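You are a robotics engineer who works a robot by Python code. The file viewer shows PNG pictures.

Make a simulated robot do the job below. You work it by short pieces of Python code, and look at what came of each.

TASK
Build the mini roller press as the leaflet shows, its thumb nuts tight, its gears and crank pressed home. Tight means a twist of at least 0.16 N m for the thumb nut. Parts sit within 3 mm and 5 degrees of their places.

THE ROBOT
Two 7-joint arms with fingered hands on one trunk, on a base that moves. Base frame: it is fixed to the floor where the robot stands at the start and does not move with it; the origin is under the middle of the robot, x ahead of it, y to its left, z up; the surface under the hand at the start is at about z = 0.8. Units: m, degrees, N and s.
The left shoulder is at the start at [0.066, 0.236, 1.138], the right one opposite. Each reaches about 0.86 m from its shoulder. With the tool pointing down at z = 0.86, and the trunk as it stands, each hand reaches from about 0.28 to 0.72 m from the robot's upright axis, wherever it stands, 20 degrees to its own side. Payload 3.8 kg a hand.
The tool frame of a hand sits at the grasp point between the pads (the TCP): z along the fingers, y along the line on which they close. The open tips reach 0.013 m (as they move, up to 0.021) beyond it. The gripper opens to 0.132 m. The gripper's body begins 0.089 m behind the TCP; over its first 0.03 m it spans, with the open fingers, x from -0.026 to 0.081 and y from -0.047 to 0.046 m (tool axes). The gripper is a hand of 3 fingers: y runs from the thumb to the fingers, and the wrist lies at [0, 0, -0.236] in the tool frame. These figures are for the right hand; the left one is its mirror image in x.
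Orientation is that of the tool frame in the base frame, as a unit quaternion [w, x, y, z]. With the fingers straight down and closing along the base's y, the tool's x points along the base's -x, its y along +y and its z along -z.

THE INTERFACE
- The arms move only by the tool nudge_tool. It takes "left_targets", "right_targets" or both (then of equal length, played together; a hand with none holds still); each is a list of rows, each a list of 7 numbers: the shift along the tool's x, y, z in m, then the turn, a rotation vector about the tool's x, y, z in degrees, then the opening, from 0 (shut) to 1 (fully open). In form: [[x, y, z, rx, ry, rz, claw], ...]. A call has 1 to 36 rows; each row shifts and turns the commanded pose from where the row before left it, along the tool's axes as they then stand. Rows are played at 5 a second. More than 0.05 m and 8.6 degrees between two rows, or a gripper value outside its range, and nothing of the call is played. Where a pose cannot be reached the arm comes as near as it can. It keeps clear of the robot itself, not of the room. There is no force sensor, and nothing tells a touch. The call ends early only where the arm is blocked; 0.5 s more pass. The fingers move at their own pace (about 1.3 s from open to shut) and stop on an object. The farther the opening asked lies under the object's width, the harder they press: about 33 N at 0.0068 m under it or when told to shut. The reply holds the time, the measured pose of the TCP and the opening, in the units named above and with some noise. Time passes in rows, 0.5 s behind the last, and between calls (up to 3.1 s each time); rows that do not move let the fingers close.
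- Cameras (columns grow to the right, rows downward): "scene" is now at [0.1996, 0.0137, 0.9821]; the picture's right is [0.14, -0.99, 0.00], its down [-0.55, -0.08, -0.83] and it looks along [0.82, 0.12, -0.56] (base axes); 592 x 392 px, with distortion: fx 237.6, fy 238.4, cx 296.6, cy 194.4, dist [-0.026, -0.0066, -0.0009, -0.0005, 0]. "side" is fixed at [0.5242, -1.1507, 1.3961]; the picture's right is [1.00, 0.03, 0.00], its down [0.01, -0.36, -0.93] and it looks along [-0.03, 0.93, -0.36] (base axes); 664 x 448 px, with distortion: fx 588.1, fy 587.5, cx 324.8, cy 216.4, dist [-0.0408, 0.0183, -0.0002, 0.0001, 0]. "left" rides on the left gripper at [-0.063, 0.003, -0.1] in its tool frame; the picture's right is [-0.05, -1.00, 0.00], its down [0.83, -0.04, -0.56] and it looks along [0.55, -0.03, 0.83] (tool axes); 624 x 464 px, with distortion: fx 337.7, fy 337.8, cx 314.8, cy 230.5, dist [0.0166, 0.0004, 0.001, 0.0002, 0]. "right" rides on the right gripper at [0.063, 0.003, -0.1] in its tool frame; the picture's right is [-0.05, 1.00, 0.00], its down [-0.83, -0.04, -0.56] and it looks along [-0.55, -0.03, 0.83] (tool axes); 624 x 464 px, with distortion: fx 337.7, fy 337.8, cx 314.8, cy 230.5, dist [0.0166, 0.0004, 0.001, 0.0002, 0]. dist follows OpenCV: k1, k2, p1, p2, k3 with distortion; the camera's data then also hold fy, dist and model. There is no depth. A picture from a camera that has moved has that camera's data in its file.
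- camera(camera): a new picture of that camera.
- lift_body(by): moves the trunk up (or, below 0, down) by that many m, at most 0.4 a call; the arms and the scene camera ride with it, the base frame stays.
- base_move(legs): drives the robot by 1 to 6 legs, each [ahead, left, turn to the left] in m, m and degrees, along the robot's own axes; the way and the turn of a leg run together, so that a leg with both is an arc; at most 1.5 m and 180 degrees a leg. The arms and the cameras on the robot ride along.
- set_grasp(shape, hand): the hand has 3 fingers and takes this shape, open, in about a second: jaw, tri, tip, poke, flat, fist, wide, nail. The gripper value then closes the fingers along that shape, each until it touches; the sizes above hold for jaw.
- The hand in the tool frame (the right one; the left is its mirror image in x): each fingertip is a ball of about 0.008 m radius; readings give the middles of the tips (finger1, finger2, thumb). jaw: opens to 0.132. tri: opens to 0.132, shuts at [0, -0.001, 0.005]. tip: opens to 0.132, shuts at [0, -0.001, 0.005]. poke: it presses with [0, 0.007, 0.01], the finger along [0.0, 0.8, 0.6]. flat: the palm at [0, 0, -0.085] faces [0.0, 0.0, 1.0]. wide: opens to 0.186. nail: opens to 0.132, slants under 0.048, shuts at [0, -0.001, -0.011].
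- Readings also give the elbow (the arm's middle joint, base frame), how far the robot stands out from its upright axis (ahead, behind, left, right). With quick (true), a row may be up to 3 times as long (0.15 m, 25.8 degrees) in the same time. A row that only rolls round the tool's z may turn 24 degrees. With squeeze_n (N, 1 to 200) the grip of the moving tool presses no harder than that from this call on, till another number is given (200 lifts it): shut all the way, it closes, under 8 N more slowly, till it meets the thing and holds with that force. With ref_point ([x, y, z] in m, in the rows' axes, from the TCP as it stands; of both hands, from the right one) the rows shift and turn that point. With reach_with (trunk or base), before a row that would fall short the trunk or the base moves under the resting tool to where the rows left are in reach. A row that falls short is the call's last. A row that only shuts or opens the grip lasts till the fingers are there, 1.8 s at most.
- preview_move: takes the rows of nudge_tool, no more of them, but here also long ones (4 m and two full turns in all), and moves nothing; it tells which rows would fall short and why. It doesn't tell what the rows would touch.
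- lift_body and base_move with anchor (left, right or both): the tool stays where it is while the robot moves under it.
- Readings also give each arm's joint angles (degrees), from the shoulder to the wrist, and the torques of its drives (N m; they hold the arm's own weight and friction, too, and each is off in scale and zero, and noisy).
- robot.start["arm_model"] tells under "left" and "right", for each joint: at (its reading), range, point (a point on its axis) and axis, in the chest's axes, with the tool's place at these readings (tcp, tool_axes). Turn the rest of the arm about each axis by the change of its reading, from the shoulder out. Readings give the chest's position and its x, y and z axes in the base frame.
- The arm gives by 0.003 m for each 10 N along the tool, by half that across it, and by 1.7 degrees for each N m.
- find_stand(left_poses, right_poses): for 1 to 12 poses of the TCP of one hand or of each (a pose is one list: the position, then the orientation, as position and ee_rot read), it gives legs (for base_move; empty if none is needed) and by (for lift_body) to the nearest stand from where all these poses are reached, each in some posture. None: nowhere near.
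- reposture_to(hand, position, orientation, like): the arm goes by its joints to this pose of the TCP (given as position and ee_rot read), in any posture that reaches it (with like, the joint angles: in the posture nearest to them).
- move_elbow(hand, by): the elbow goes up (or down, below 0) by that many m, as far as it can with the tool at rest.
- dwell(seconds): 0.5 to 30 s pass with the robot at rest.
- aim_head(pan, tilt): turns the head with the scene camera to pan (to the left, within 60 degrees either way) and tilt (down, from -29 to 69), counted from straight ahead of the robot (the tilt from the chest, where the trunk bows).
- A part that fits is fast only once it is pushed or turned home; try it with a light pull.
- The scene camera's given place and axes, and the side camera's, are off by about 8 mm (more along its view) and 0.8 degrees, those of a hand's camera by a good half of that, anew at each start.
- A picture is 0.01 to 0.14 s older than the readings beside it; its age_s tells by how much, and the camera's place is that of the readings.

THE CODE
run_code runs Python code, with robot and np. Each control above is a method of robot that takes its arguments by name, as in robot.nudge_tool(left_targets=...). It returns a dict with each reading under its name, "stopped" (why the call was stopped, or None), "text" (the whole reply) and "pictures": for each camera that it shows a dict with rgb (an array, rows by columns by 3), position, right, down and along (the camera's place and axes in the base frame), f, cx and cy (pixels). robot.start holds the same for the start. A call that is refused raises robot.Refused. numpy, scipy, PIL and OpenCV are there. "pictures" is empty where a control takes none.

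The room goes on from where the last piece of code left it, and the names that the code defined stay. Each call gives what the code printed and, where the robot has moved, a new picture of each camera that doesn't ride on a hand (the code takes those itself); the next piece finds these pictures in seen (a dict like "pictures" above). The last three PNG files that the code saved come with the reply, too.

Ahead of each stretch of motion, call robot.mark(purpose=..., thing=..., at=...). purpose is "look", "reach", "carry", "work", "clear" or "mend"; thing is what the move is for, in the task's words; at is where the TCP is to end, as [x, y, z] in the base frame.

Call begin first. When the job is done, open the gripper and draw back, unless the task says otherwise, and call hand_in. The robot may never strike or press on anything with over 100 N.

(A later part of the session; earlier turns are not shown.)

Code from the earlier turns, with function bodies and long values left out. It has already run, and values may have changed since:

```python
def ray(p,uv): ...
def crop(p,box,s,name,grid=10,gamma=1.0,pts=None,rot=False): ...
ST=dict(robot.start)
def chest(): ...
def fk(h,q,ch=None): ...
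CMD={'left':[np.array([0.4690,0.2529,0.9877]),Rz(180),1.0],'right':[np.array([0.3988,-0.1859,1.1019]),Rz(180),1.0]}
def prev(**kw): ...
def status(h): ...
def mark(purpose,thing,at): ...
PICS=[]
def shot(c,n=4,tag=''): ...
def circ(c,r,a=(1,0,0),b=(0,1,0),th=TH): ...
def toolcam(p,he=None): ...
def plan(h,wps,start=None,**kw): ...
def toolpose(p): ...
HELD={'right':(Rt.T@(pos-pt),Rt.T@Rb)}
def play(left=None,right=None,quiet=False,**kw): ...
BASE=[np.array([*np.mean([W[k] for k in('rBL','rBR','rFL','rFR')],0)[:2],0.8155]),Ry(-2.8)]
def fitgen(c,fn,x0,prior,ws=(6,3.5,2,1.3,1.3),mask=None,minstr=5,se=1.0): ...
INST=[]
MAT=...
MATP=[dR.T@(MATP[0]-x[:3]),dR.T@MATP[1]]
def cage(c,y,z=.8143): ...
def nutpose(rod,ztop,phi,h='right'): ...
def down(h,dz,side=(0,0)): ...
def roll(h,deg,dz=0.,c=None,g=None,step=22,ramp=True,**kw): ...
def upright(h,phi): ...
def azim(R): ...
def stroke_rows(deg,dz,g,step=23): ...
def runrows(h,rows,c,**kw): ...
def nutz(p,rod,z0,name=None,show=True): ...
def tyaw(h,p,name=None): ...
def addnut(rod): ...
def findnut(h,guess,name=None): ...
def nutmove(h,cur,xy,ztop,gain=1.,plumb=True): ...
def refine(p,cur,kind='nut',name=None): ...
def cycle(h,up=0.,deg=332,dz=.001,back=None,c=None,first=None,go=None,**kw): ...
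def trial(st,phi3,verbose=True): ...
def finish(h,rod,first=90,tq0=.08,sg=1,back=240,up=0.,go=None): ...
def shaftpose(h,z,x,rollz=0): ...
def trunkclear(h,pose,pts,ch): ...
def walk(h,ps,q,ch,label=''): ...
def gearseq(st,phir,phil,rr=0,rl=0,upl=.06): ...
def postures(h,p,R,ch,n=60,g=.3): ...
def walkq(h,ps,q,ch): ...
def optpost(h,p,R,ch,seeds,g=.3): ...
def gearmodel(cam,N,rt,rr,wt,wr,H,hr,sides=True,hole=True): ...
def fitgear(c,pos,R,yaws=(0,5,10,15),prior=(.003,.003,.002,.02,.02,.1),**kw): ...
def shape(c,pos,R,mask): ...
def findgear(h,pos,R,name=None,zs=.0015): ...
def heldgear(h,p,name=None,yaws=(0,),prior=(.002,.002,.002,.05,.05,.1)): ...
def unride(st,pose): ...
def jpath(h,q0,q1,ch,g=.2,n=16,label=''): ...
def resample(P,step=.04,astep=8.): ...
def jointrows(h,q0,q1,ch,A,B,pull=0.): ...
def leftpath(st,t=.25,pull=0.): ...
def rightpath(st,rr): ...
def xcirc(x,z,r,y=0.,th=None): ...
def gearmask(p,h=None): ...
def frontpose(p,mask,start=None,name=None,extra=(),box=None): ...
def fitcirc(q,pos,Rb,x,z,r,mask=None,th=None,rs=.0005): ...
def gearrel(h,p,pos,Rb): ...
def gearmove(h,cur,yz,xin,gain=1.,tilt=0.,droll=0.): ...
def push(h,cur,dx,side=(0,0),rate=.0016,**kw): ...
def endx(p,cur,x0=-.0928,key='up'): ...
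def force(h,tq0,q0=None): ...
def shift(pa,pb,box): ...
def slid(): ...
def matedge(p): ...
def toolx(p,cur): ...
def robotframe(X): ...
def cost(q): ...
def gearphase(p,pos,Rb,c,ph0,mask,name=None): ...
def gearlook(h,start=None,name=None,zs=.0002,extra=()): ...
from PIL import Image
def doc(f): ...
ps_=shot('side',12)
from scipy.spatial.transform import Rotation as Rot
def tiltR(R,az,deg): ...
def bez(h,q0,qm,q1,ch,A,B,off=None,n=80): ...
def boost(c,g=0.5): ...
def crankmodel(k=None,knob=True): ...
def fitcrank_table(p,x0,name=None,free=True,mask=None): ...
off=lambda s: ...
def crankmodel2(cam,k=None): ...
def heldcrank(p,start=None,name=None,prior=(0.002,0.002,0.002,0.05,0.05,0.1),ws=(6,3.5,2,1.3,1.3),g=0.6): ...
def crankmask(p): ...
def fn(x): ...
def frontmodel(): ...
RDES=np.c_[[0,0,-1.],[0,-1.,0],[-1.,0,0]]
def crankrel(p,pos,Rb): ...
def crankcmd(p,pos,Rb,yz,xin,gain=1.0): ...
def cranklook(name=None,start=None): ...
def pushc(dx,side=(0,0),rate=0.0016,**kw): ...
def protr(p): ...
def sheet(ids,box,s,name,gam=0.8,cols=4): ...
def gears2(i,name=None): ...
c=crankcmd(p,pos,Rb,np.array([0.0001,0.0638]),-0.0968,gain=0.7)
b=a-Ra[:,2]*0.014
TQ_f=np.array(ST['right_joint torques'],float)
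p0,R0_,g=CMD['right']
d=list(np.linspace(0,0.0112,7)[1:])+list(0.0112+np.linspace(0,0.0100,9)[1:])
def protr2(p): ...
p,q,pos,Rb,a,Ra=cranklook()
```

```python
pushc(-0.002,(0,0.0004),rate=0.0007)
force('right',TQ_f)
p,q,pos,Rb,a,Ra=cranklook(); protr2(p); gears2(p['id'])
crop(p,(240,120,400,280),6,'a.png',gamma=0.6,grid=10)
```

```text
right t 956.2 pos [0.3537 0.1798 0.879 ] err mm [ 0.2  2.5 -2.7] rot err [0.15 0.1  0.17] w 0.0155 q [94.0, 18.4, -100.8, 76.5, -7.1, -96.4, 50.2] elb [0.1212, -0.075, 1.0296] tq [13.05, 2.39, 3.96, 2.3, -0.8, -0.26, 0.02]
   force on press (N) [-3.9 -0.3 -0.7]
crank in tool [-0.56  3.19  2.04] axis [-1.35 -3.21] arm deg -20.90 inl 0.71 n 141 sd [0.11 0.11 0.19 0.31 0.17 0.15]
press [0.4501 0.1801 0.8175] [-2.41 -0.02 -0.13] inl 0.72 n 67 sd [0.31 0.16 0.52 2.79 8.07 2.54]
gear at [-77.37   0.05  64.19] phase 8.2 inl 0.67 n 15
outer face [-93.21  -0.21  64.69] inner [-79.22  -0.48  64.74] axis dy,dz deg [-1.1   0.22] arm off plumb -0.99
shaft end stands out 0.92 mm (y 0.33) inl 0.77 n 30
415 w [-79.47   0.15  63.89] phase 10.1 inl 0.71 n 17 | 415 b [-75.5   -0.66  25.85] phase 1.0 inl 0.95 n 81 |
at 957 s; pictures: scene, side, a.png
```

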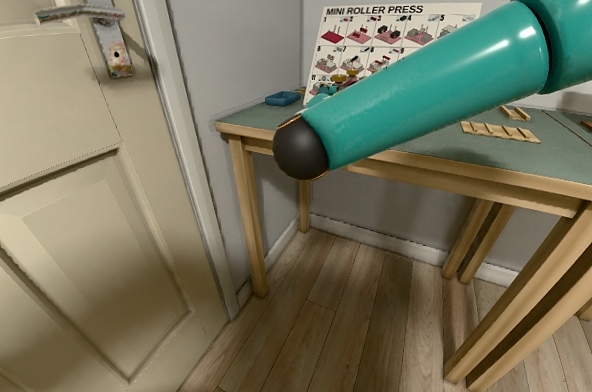

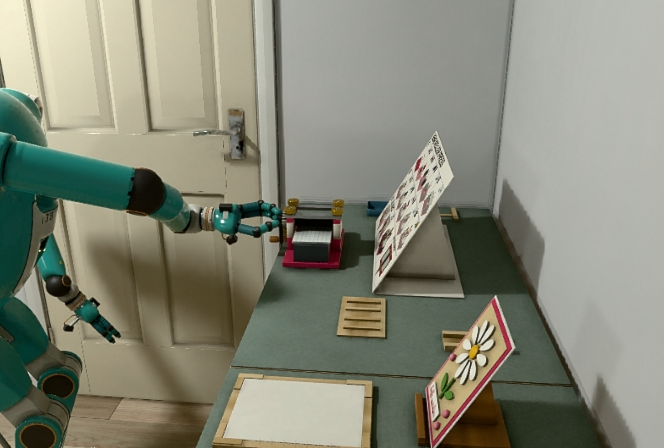

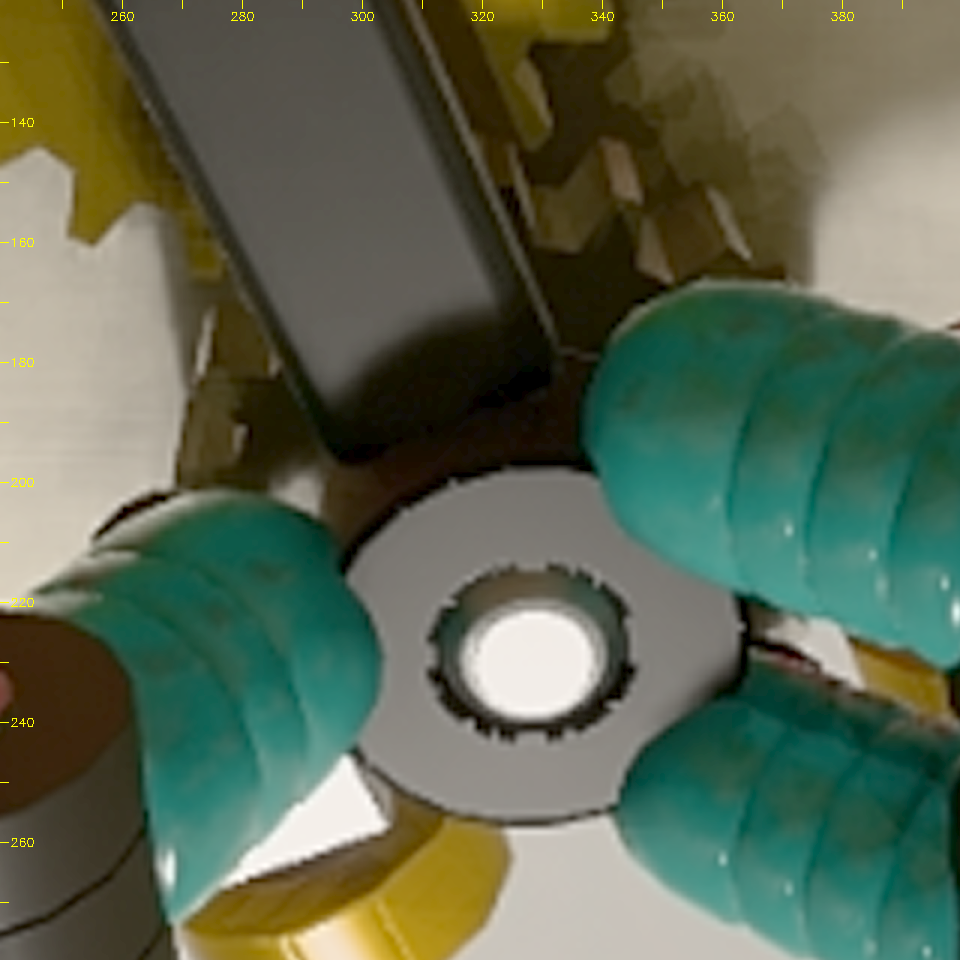

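```python
pushc(-0.001,(0,0),rate=0.0005)
force('right',TQ_f)
p,q,pos,Rb,a,Ra=cranklook(); protr2(p); gears2(p['id'])
crop(p,(240,120,400,280),6,'a.png',gamma=0.6,grid=10)
```

```text
right t 960.4 pos [0.3532 0.1799 0.879 ] err mm [ 0.7  2.5 -2.7] rot err [0.15 0.1  0.17] w 0.0155 q [93.9, 18.5, -100.8, 76.7, -7.1, -96.4, 50.2] elb [0.1212, -0.075, 1.0296] tq [13.08, 2.91, 3.5, 2.65, -0.73, -0.53, 0.09]
   force on press (N) [-5.3 -1.5 -0.3]
crank in tool [-0.52  3.3   2.1 ] axis [-1.38 -3.31] arm deg -20.94 inl 0.72 n 141 sd [0.1  0.1  0.18 0.3  0.17 0.14]
press [0.45   0.1801 0.8174] [-2.35  0.01 -0.18] inl 0.73 n 67 sd [0.32 0.17 0.51 2.81 7.99 2.57]
gear at [-77.53   0.09  64.28] phase 8.3 inl 0.60 n 15
outer face [-93.5   -0.09  64.69] inner [-79.51  -0.38  64.75] axis dy,dz deg [-1.22  0.23] arm off plumb -0.96
shaft end stands out 0.87 mm (y 0.32) inl 0.73 n 30
416 w [-79.85   0.19  63.9 ] phase 10.2 inl 0.75 n 16 | 416 b [-75.69  -0.62  25.87] phase 1.1 inl 0.94 n 83 |
at 961 s; pictures: scene, side, a.png
```

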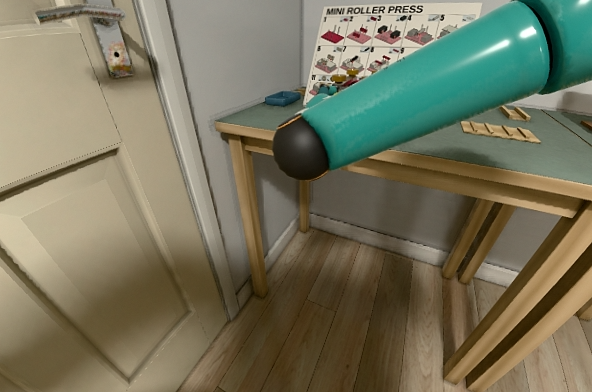

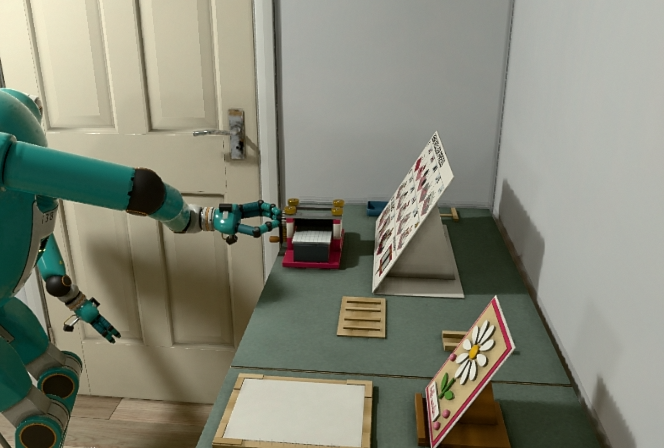

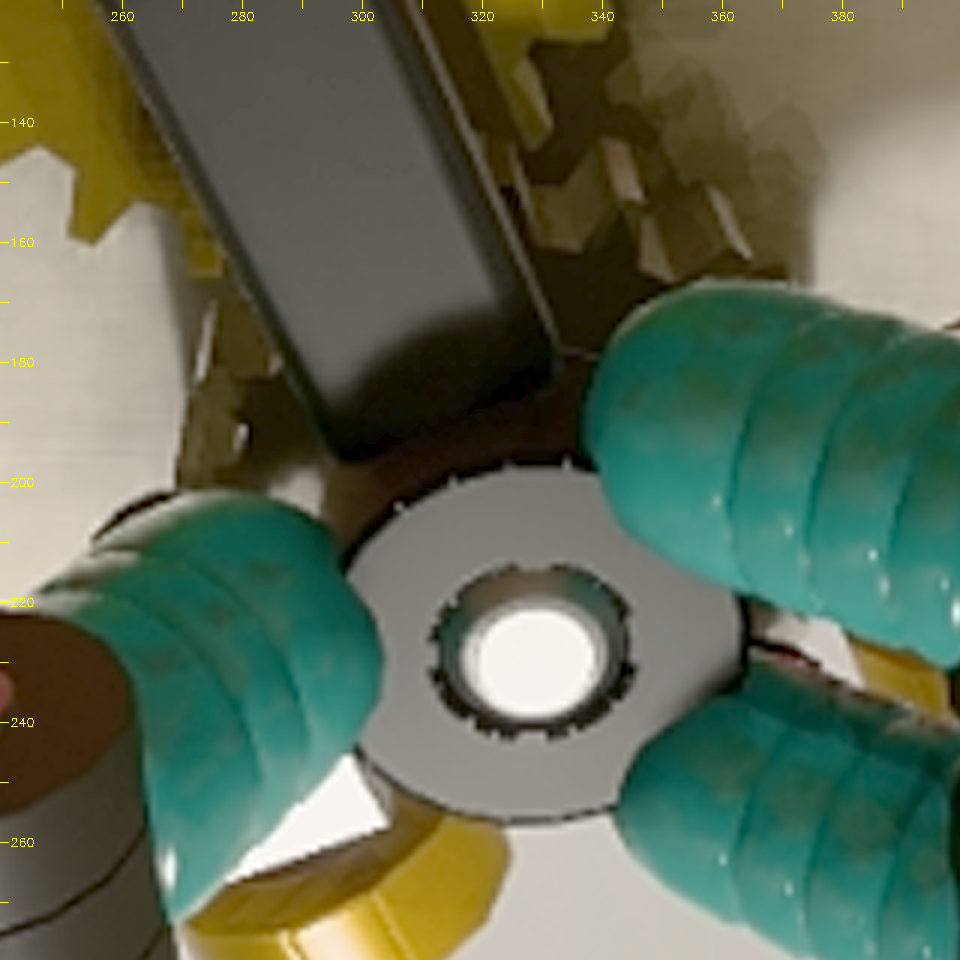

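```python
pushc(0.0085,(0.0003,-0.0004),rate=0.0017)
force('right',TQ_f)
p,q,pos,Rb,a,Ra=cranklook(); protr2(p); gears2(p['id'])
crop(p,(240,120,400,280),6,'a.png',gamma=0.6,grid=10)
```

```text
right t 965.6 pos [0.3573 0.18   0.8777] err mm [-3.7  2.7 -3.6] rot err [ 0.24 -0.02  0.39] w 0.0155 q [93.8, 18.4, -100.7, 75.7, -7.4, -95.5, 50.3] elb [0.124, -0.0754, 1.0338] tq [13.24, 6.19, 3.75, -1.19, -0.38, 0.18, 0.1]
   force on press (N) [ 8.1  1.1 -3.2]
crank in tool [-0.84  2.94  1.41] axis [-1.44 -3.49] arm deg -20.66 inl 0.80 n 142 sd [0.1  0.1  0.17 0.28 0.17 0.14]
press [0.4497 0.1797 0.8156] [-2.48  0.18 -0.28] inl 0.59 n 66 sd [0.33 0.17 0.49 2.56 7.8  2.65]
gear at [-76.52   0.43  63.99] phase 10.0 inl 0.85 n 13
outer face [-91.02   0.21  64.59] inner [-77.03  -0.08  64.73] axis dy,dz deg [-1.17  0.58] arm off plumb -0.54
shaft end stands out 0.78 mm (y 0.07) inl 0.80 n 30
417 w [-76.72   0.43  63.91] phase 10.1 inl 0.85 n 13 | 417 b [-75.76  -0.8   25.85] phase 1.0 inl 0.98 n 84 |
at 966 s; pictures: scene, side, a.png
```

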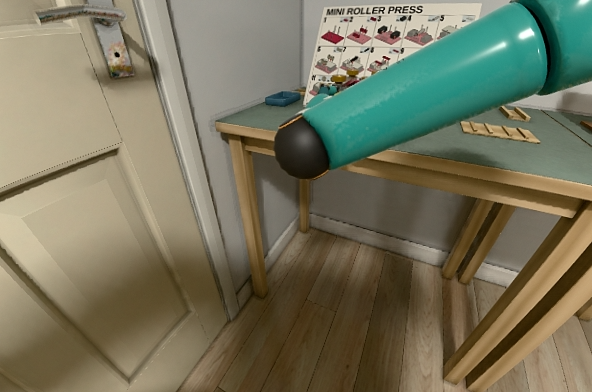

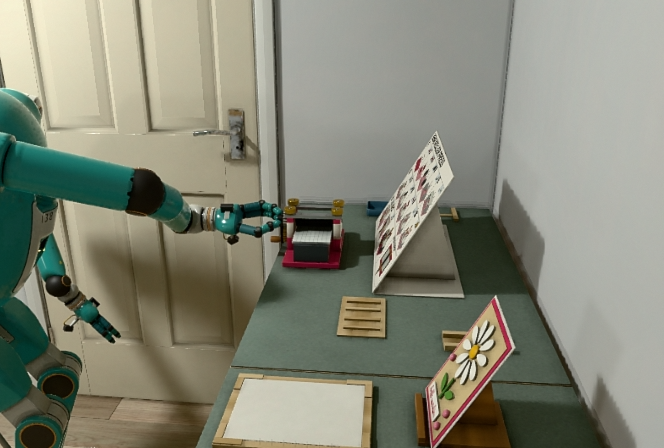

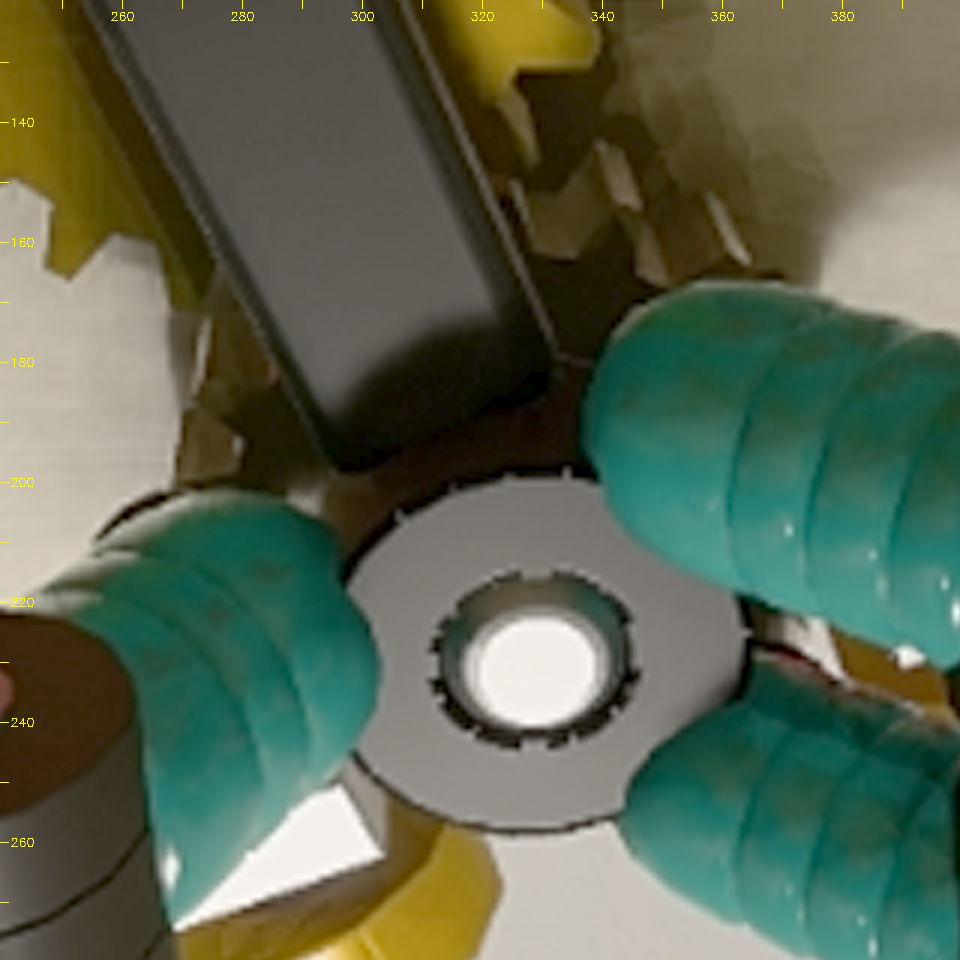

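```python
p0,R0_,g=CMD['right']; ex=BASE[1][:,0]
mark('clear','crank',(p0-ex*0.075).tolist())
go=0.045/0.132
P=[(p0-ex*0.003,R0_,0.0),(p0-ex*0.003,R0_,go)]+[(p0-ex*s,R0_,go) for s in (0.008,0.02,0.04,0.06,0.075)]
walk('right',P[2:],np.array(ST['right_joint angles'],float),chest())
play(right=P)
p=shot('right',12); PF=p
Image.fromarray((255*(np.clip(p['rgb'],0,255)/255)**0.7).astype(np.uint8)).resize((1248,928),Image.LANCZOS).save('a.png')
```

```text
trunk 152 margin [ 76.  40.  46.  57. 156.   6. 122.] right n 5 ikerr 0.0000 q end [  93.   17. -101.   87.   -8. -109.   49.] elbow [ 0.115 -0.071  1.027] {'hand-rods': (22, 0), 'hand-press': (8, 0)}
right t 968.7 pos [0.2849 0.183  0.8783] err mm [-1.2  2.2 -3. ] rot err [0.15 0.08 0.33] w 0.0457 q [93.1, 16.7, -101.3, 87.2, -7.9, -108.7, 49.1] elb [0.1186, -0.0701, 1.0232] tq [13.08, 3.28, 3.87, 1.19, -0.91, -0.36, 0.07]
at 969 s; pictures: scene, side, a.png
```

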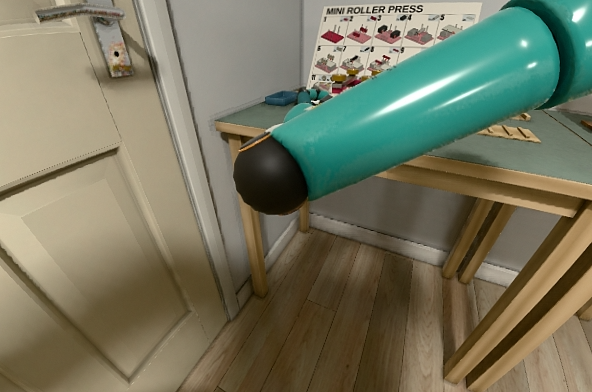

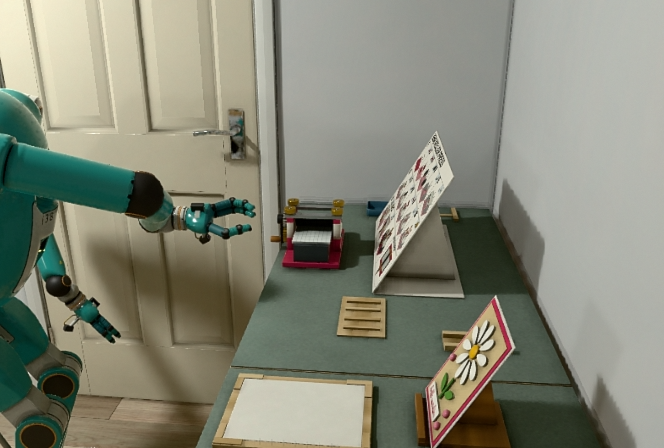

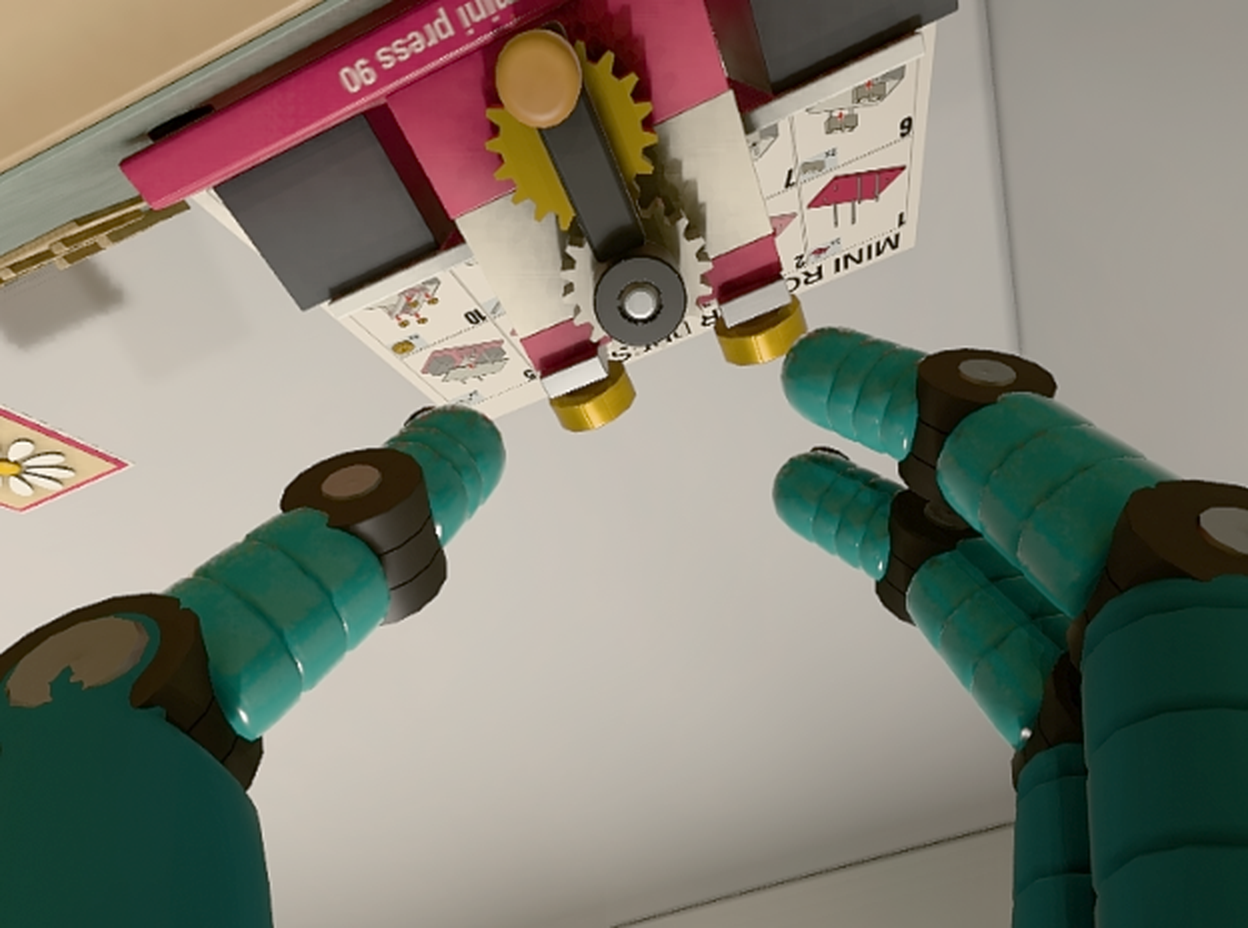

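```python
pt,Rt=toolpose(p)
hp0=Rt.T@(BASE[0]+BASE[1]@np.array([-0.0915,0.0004,0.064])+np.array([0.0003,0.001,0])-pt); hR0=Rt.T@BASE[1]@RDES
HELD['right']=(hp0,hR0)
_=heldcrank(p,g=0.8,prior=(0.003,0.003,0.003,0.02,0.02,0.05))
m=crankmask(p); q,pos,Rb,inf=frontpose(p,m)
crankrel(p,pos,Rb); protr2(p)
gearphase(p,pos,Rb,np.array([-0.0767,0.00035,0.0639]),10,m); gearphase(p,pos,Rb,np.array([-0.0767,-0.0005,0.0258]),1,m)
crop(p,(220,0,420,230),4,'a.png',gamma=0.7,grid=20)
s1=shot('side',12)
box=(262,190,352,280)
A_=Image.fromarray(np.clip(ps_['rgb'],0,255).astype(np.uint8)).crop(box).resize((630,630),Image.LANCZOS)
B_=Image.fromarray(np.clip(s1['rgb'],0,255).astype(np.uint8)).crop(box).resize((630,630),Image.LANCZOS)
im=Image.new('RGB',(1260,630)); im.paste(A_,(0,0)); im.paste(B_,(630,0)); im.save('b.png')
D_=np.abs(s1['rgb'].astype(float)-ps_['rgb'].astype(float)).mean(2)
Image.fromarray(np.clip(D_*6,0,255).astype(np.uint8)).resize((1328,896)).save('c.png')
```

```text
crank in tool [-1.37  0.79 73.91] axis [-0.88 -3.05] arm deg -19.75 inl 0.72 n 174 sd [0.18 0.1  0.5  0.42 0.38 0.16]
press [0.45   0.1776 0.8153] [-2.54  0.31 -0.2 ] inl 0.71 n 90 sd [0.5  0.25 0.52 2.77 8.56 4.22]
outer face [-91.52   0.47  64.38] inner [-77.52   0.34  64.43] axis dy,dz deg [-0.55  0.19] arm off plumb 0.25
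shaft end stands out 0.56 mm (y 0.23) inl 0.80 n 30
gear at [-76.58   0.51  63.96] phase 10.1 inl 0.96 n 83
gear at [-76.34  -0.65  25.72] phase 0.9 inl 0.94 n 87
at 969 s; pictures: a.png, b.png, c.png
```

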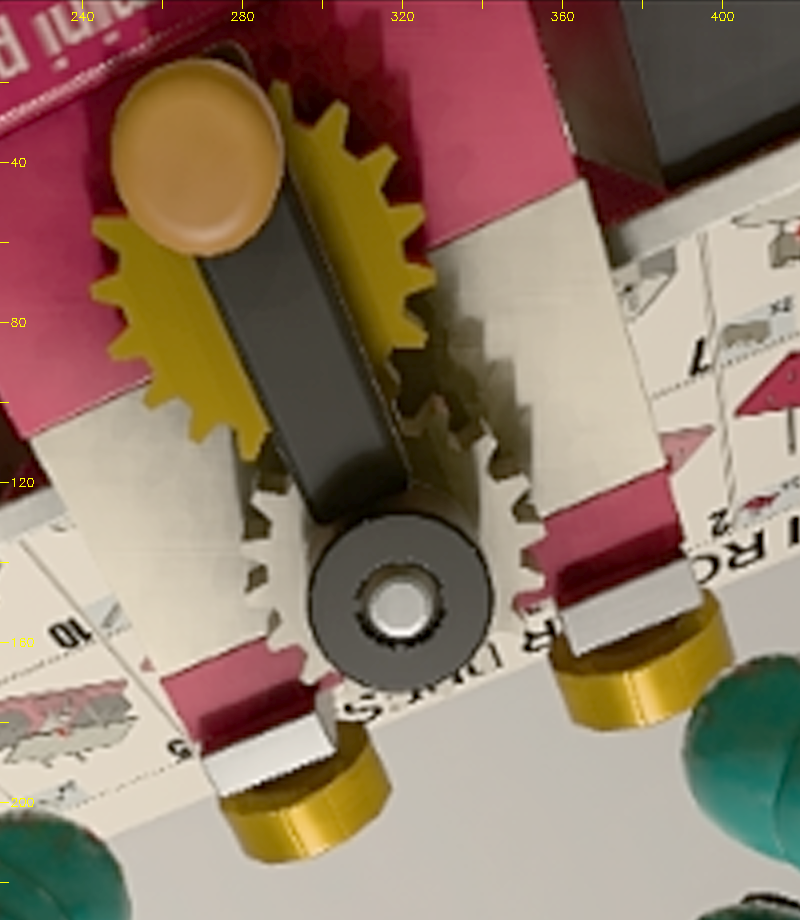

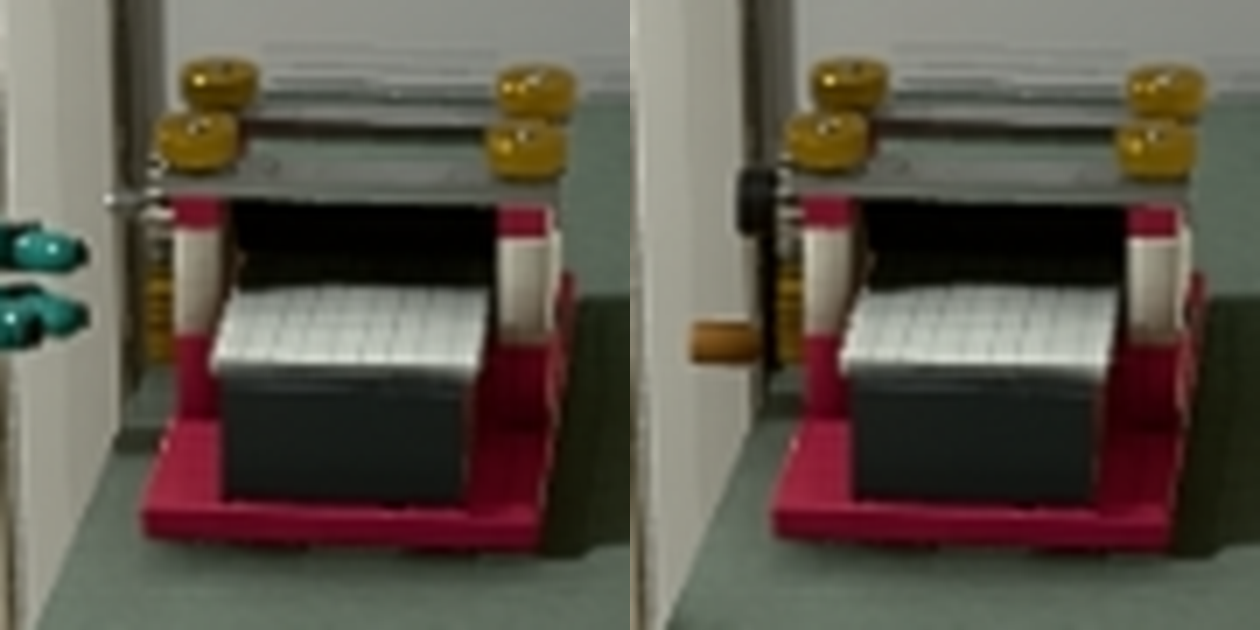

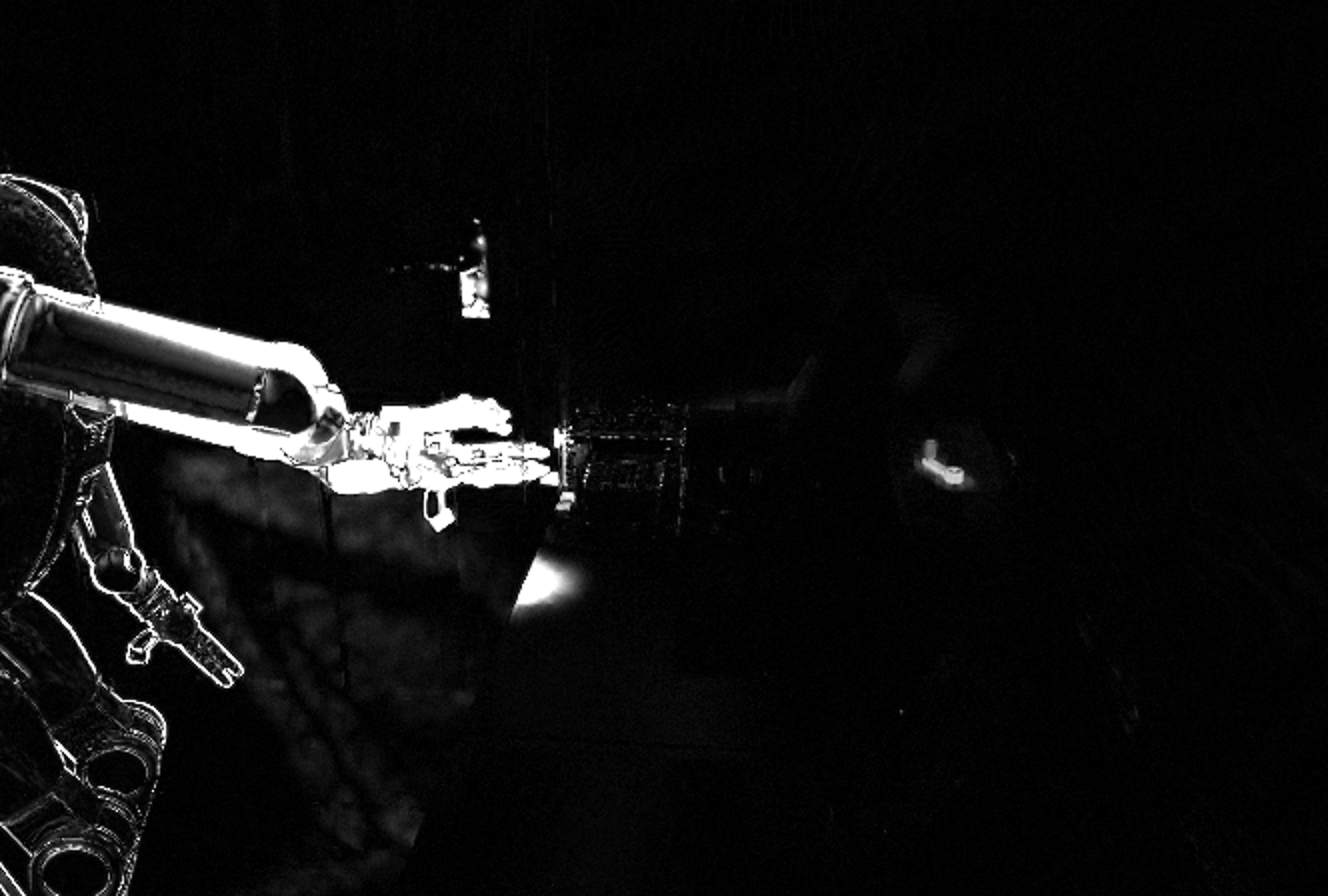

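```python
crop(p,(145,115,205,170),14,'a.png',gamma=0.8,grid=5)
crop(p,(430,0,490,45),14,'b.png',gamma=0.8,grid=5)
print(MAT if not hasattr(MAT,'shape') else MAT, MATP)
for i in INST: print(i if not isinstance(i,(tuple,list)) else [np.round(x,4).tolist() if hasattr(x,'shape') and np.size(x)<=3 else (x if np.ndim(x)==0 else '...') for x in i])
```

```text
(array([0.8507, 0.0125, 0.8163]), array([[-0.0819,  0.9966,  0.0083],
       [-0.9924, -0.0823,  0.0915],
       [ 0.0918, -0.0007,  0.9958]])) [array([ 0.0004, -0.0001,  0.0474]), array([[ 0.0029,  1.    ,  0.0029],
       [-1.    ,  0.0029, -0.0012],
       [-0.0012, -0.0029,  1.    ]])]
[[-0.064, -0.04, 0.0], [-0.048, 0.04, 0.032]]
[[0.048, -0.04, 0.0], [0.064, 0.04, 0.032]]
[[-0.04, 0.054, 0.0], [0.04, 0.106, 0.042]]
[[-0.04, -0.106, 0.0], [0.04, -0.054, 0.042]]
[[-0.047, -0.015, 0.012], [0.047, 0.015, 0.042]]
[[-0.044, -0.095, 0.042], [0.044, 0.095, 0.048]]
[[0.048, -0.0398, 0.032], [0.064, 0.0398, 0.0704]]
[[-0.064, -0.0398, 0.032], [-0.048, 0.0398, 0.0704]]
[[-0.048, -0.016, 0.0492], [0.048, 0.016, 0.0812]]
[[0.048, -0.0398, 0.0702], [0.064, 0.0398, 0.0822]]
[[-0.064, -0.0398, 0.0702], [-0.048, 0.0398, 0.0822]]
[[-0.068, -0.039, 0.0822], [0.068, -0.019, 0.0902]]
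[[-0.068, 0.019, 0.0822], [0.068, 0.039, 0.0902]]
[[-0.0685, -0.0415, 0.0902], [-0.0435, -0.0165, 0.1043]]
[[0.0435, -0.0415, 0.0902], [0.0685, -0.0165, 0.1043]]
[[0.0435, 0.0165, 0.0902], [0.0685, 0.0415, 0.1043]]
[[-0.0685, 0.0165, 0.0902], [-0.0435, 0.0415, 0.1043]]
[[-0.077, -0.021, 0.043], [-0.067, 0.021, 0.085]]
[[-0.077, -0.021, 0.005], [-0.067, 0.021, 0.047]]
at 969 s; pictures: a.png, b.png
```

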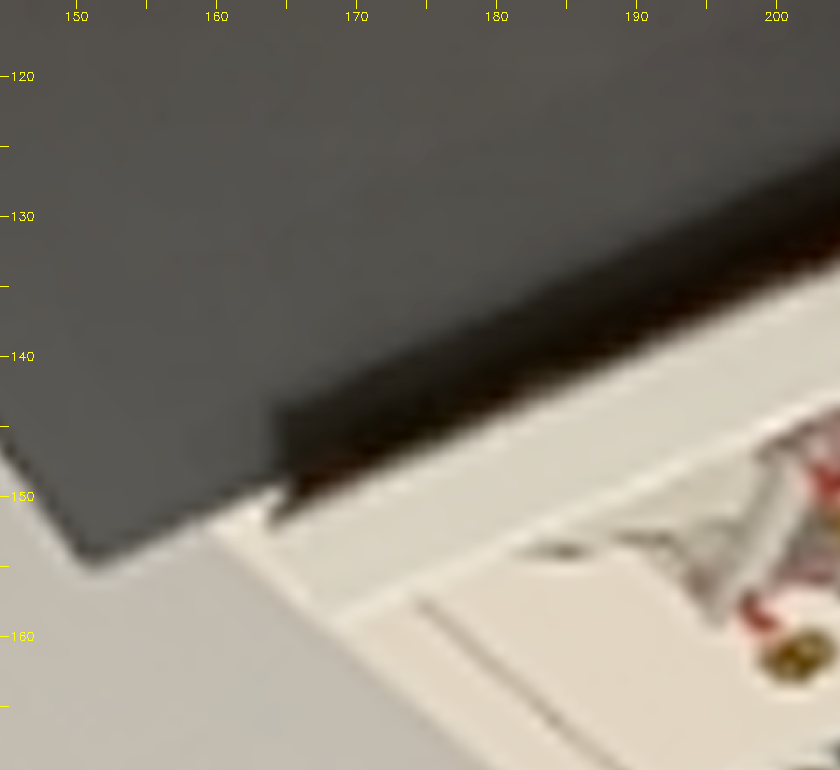

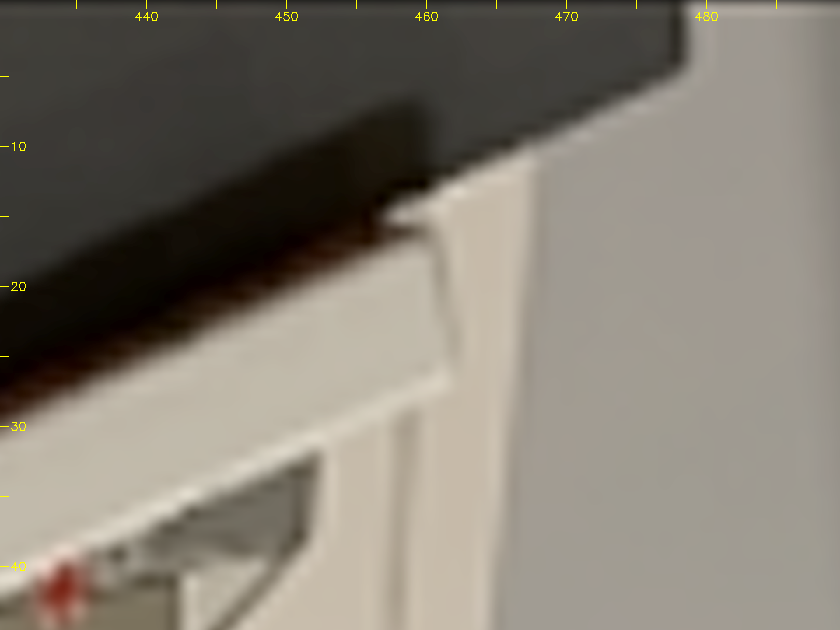

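```python
def onplane(uv,axis,val):
    r_=ray(q,uv); o,d=(r_ if isinstance(r_,tuple) else (q['position'],r_))
    o=Rb.T@(o-pos); d=Rb.T@np.ravel(d); t=(val-o[axis])/d[axis]; return np.round((o+t*d)*1000,1)
print('bed corners',onplane((151,155.3),0,-0.04),onplane((478.6,4.5),0,-0.04))
print('mat corners',onplane((163.7,152.3),0,-0.044),onplane((460.4,15.8),0,-0.044))
print('mat corners by z',onplane((163.7,152.3),2,0.042),onplane((460.4,15.8),2,0.042))
```

```text
bed corners [ -40.  -105.9   41.2] [-40.  105.3  42. ]
mat corners [-44.  -95.2  42.1] [-44.   93.9  42.5]
mat corners by z [-44.3 -95.   42. ] [-46.8  92.9  42. ]
at 969 s; pictures: none, as the robot has not moved
```

```python
qR=np.array(ST['right_joint angles'],float)
q1=qR+np.array([-22,26,10,22,8,30,0.])
p1,R1=fk('right',q1,chest())[:2]; print(p1,R1[:,2])
P=bez('right',qR,(qR+q1)/2+np.array([0,0,0,6,0,0,0.]),q1,chest(),CMD['right'],(p1,R1,0.0))
P=[(a_,b_,0.75) for a_,b_,g_ in P]
walk('right',P,qR,chest())
print(np.round([x[0] for x in P],3).tolist())
print(prev(right=P)['text'])
```

```text
[0.2258 0.0553 0.6929] [ 0.7437  0.1672 -0.6472]
 trunk 146 margin [ 78.  42.  46.  35. 157.   8. 115.] right n 8 ikerr 0.0001 q end [  79.   42. -101.  109.    3.  -78.   57.] elbow [ 0.12  -0.232  0.999] {}
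[[0.284, 0.175, 0.864], [0.277, 0.16, 0.83], [0.268, 0.144, 0.798], [0.257, 0.125, 0.768], [0.246, 0.103, 0.739], [0.235, 0.078, 0.713], [0.228, 0.062, 0.699], [0.226, 0.055, 0.693]]
every row is in reach
every row is in reach
right fingertips at the last pose, as now bent (base frame): [[0.225, 0.091, 0.691], [0.241, 0.082, 0.706], [0.224, 0.03, 0.675]]
at 969 s; pictures: scene, side
```

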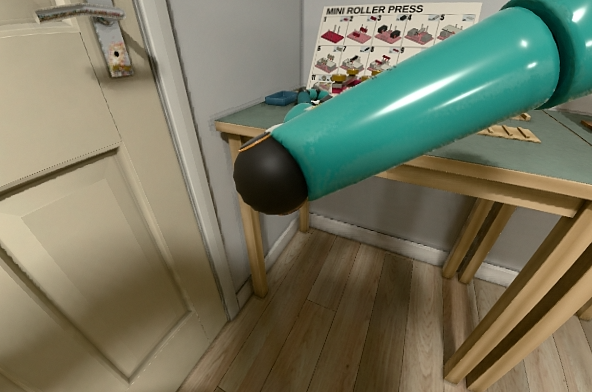

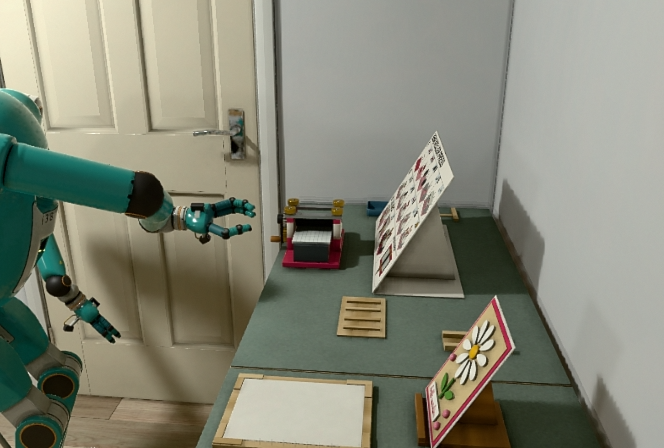

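```python
mark('clear','crank',np.round(p1,3).tolist())
play(right=P)
sc=shot('scene',10); sd=shot('side',10)
crop(sc,(270,20,440,160),7,'a.png',gamma=0.8,grid=20)
crop(sd,(262,190,352,280),10,'b.png',gamma=0.8,grid=20)
s0=[pp for pp in PICS if pp.get('cam')=='side'][0]
im=Image.new('RGB',(1328,448)); im.paste(Image.fromarray(np.clip(s0['rgb'],0,255).astype(np.uint8)),(0,0)); im.paste(Image.fromarray(np.clip(sd['rgb'],0,255).astype(np.uint8)),(664,0)); im.save('c.png')
status('left')
```

```text
right t 970.9 pos [0.2257 0.0565 0.6901] err mm [-0.1  1.2 -2.8] rot err [0.05 0.15 0.48] w 0.0985 q [78.5, 41.5, -101.0, 108.4, 2.8, -77.9, 57.4] elb [0.1186, -0.2277, 0.9978] tq [11.55, 4.91, 3.91, 3.52, -0.72, -0.16, 0.06]
left t 970.9 pos [-0.2071  0.4045  0.3977] err mm [ 1.5 -1.3 -2.3] rot err [ 0.29 -0.64  0.52] w 0.0322 q [1.1, 38.9, -55.5, 75.2, -51.4, -35.4, 45.5] elb [-0.4196, 0.4457, 0.8632] tq [-3.26, 7.22, 1.04, 2.33, -0.3, -0.25, -0.23]
at 971 s; pictures: scene, side, a.png, b.png, c.png
```

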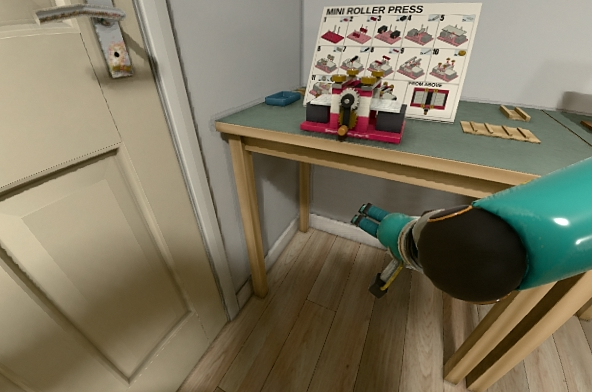

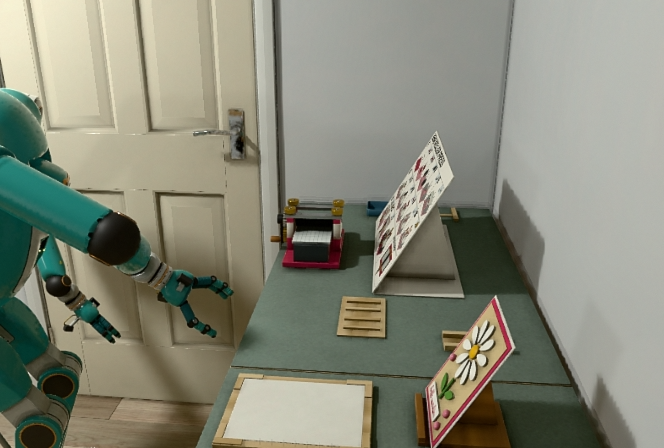

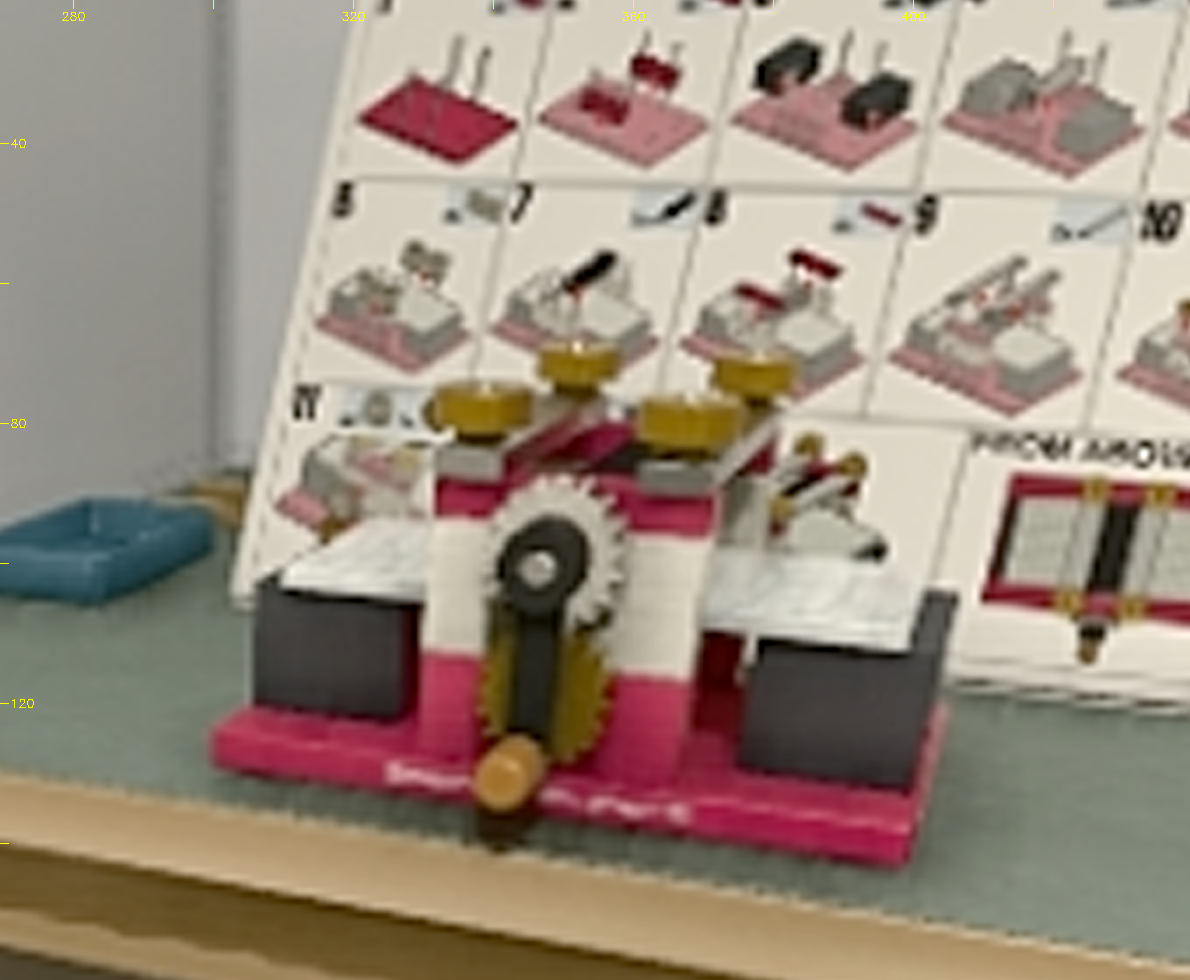

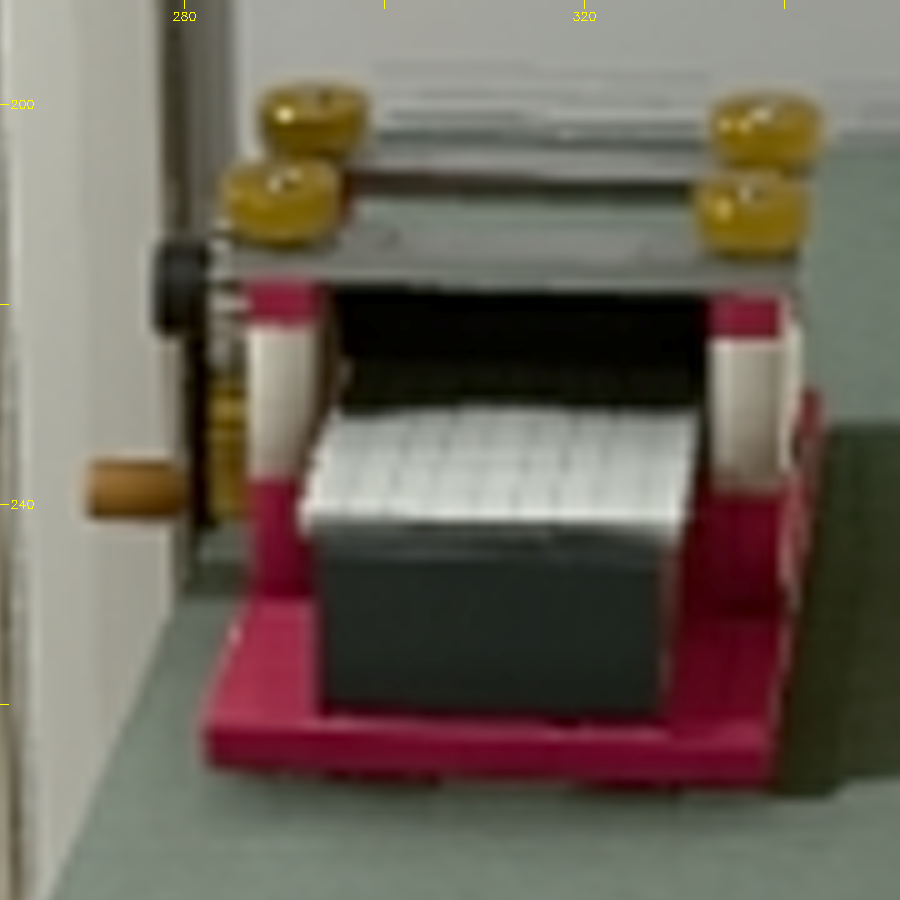

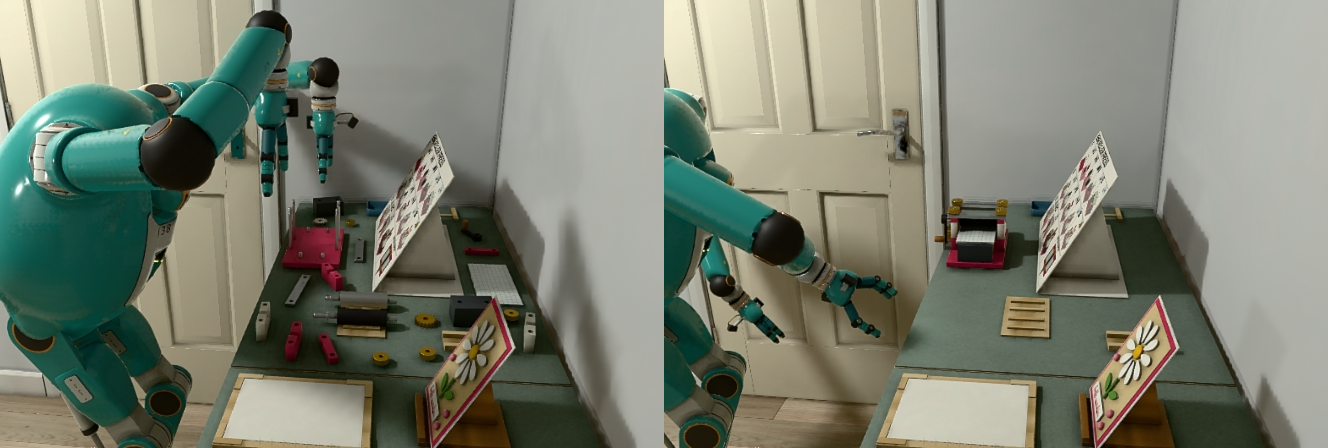

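Request:
hand_in()

```text
Handed in.
```

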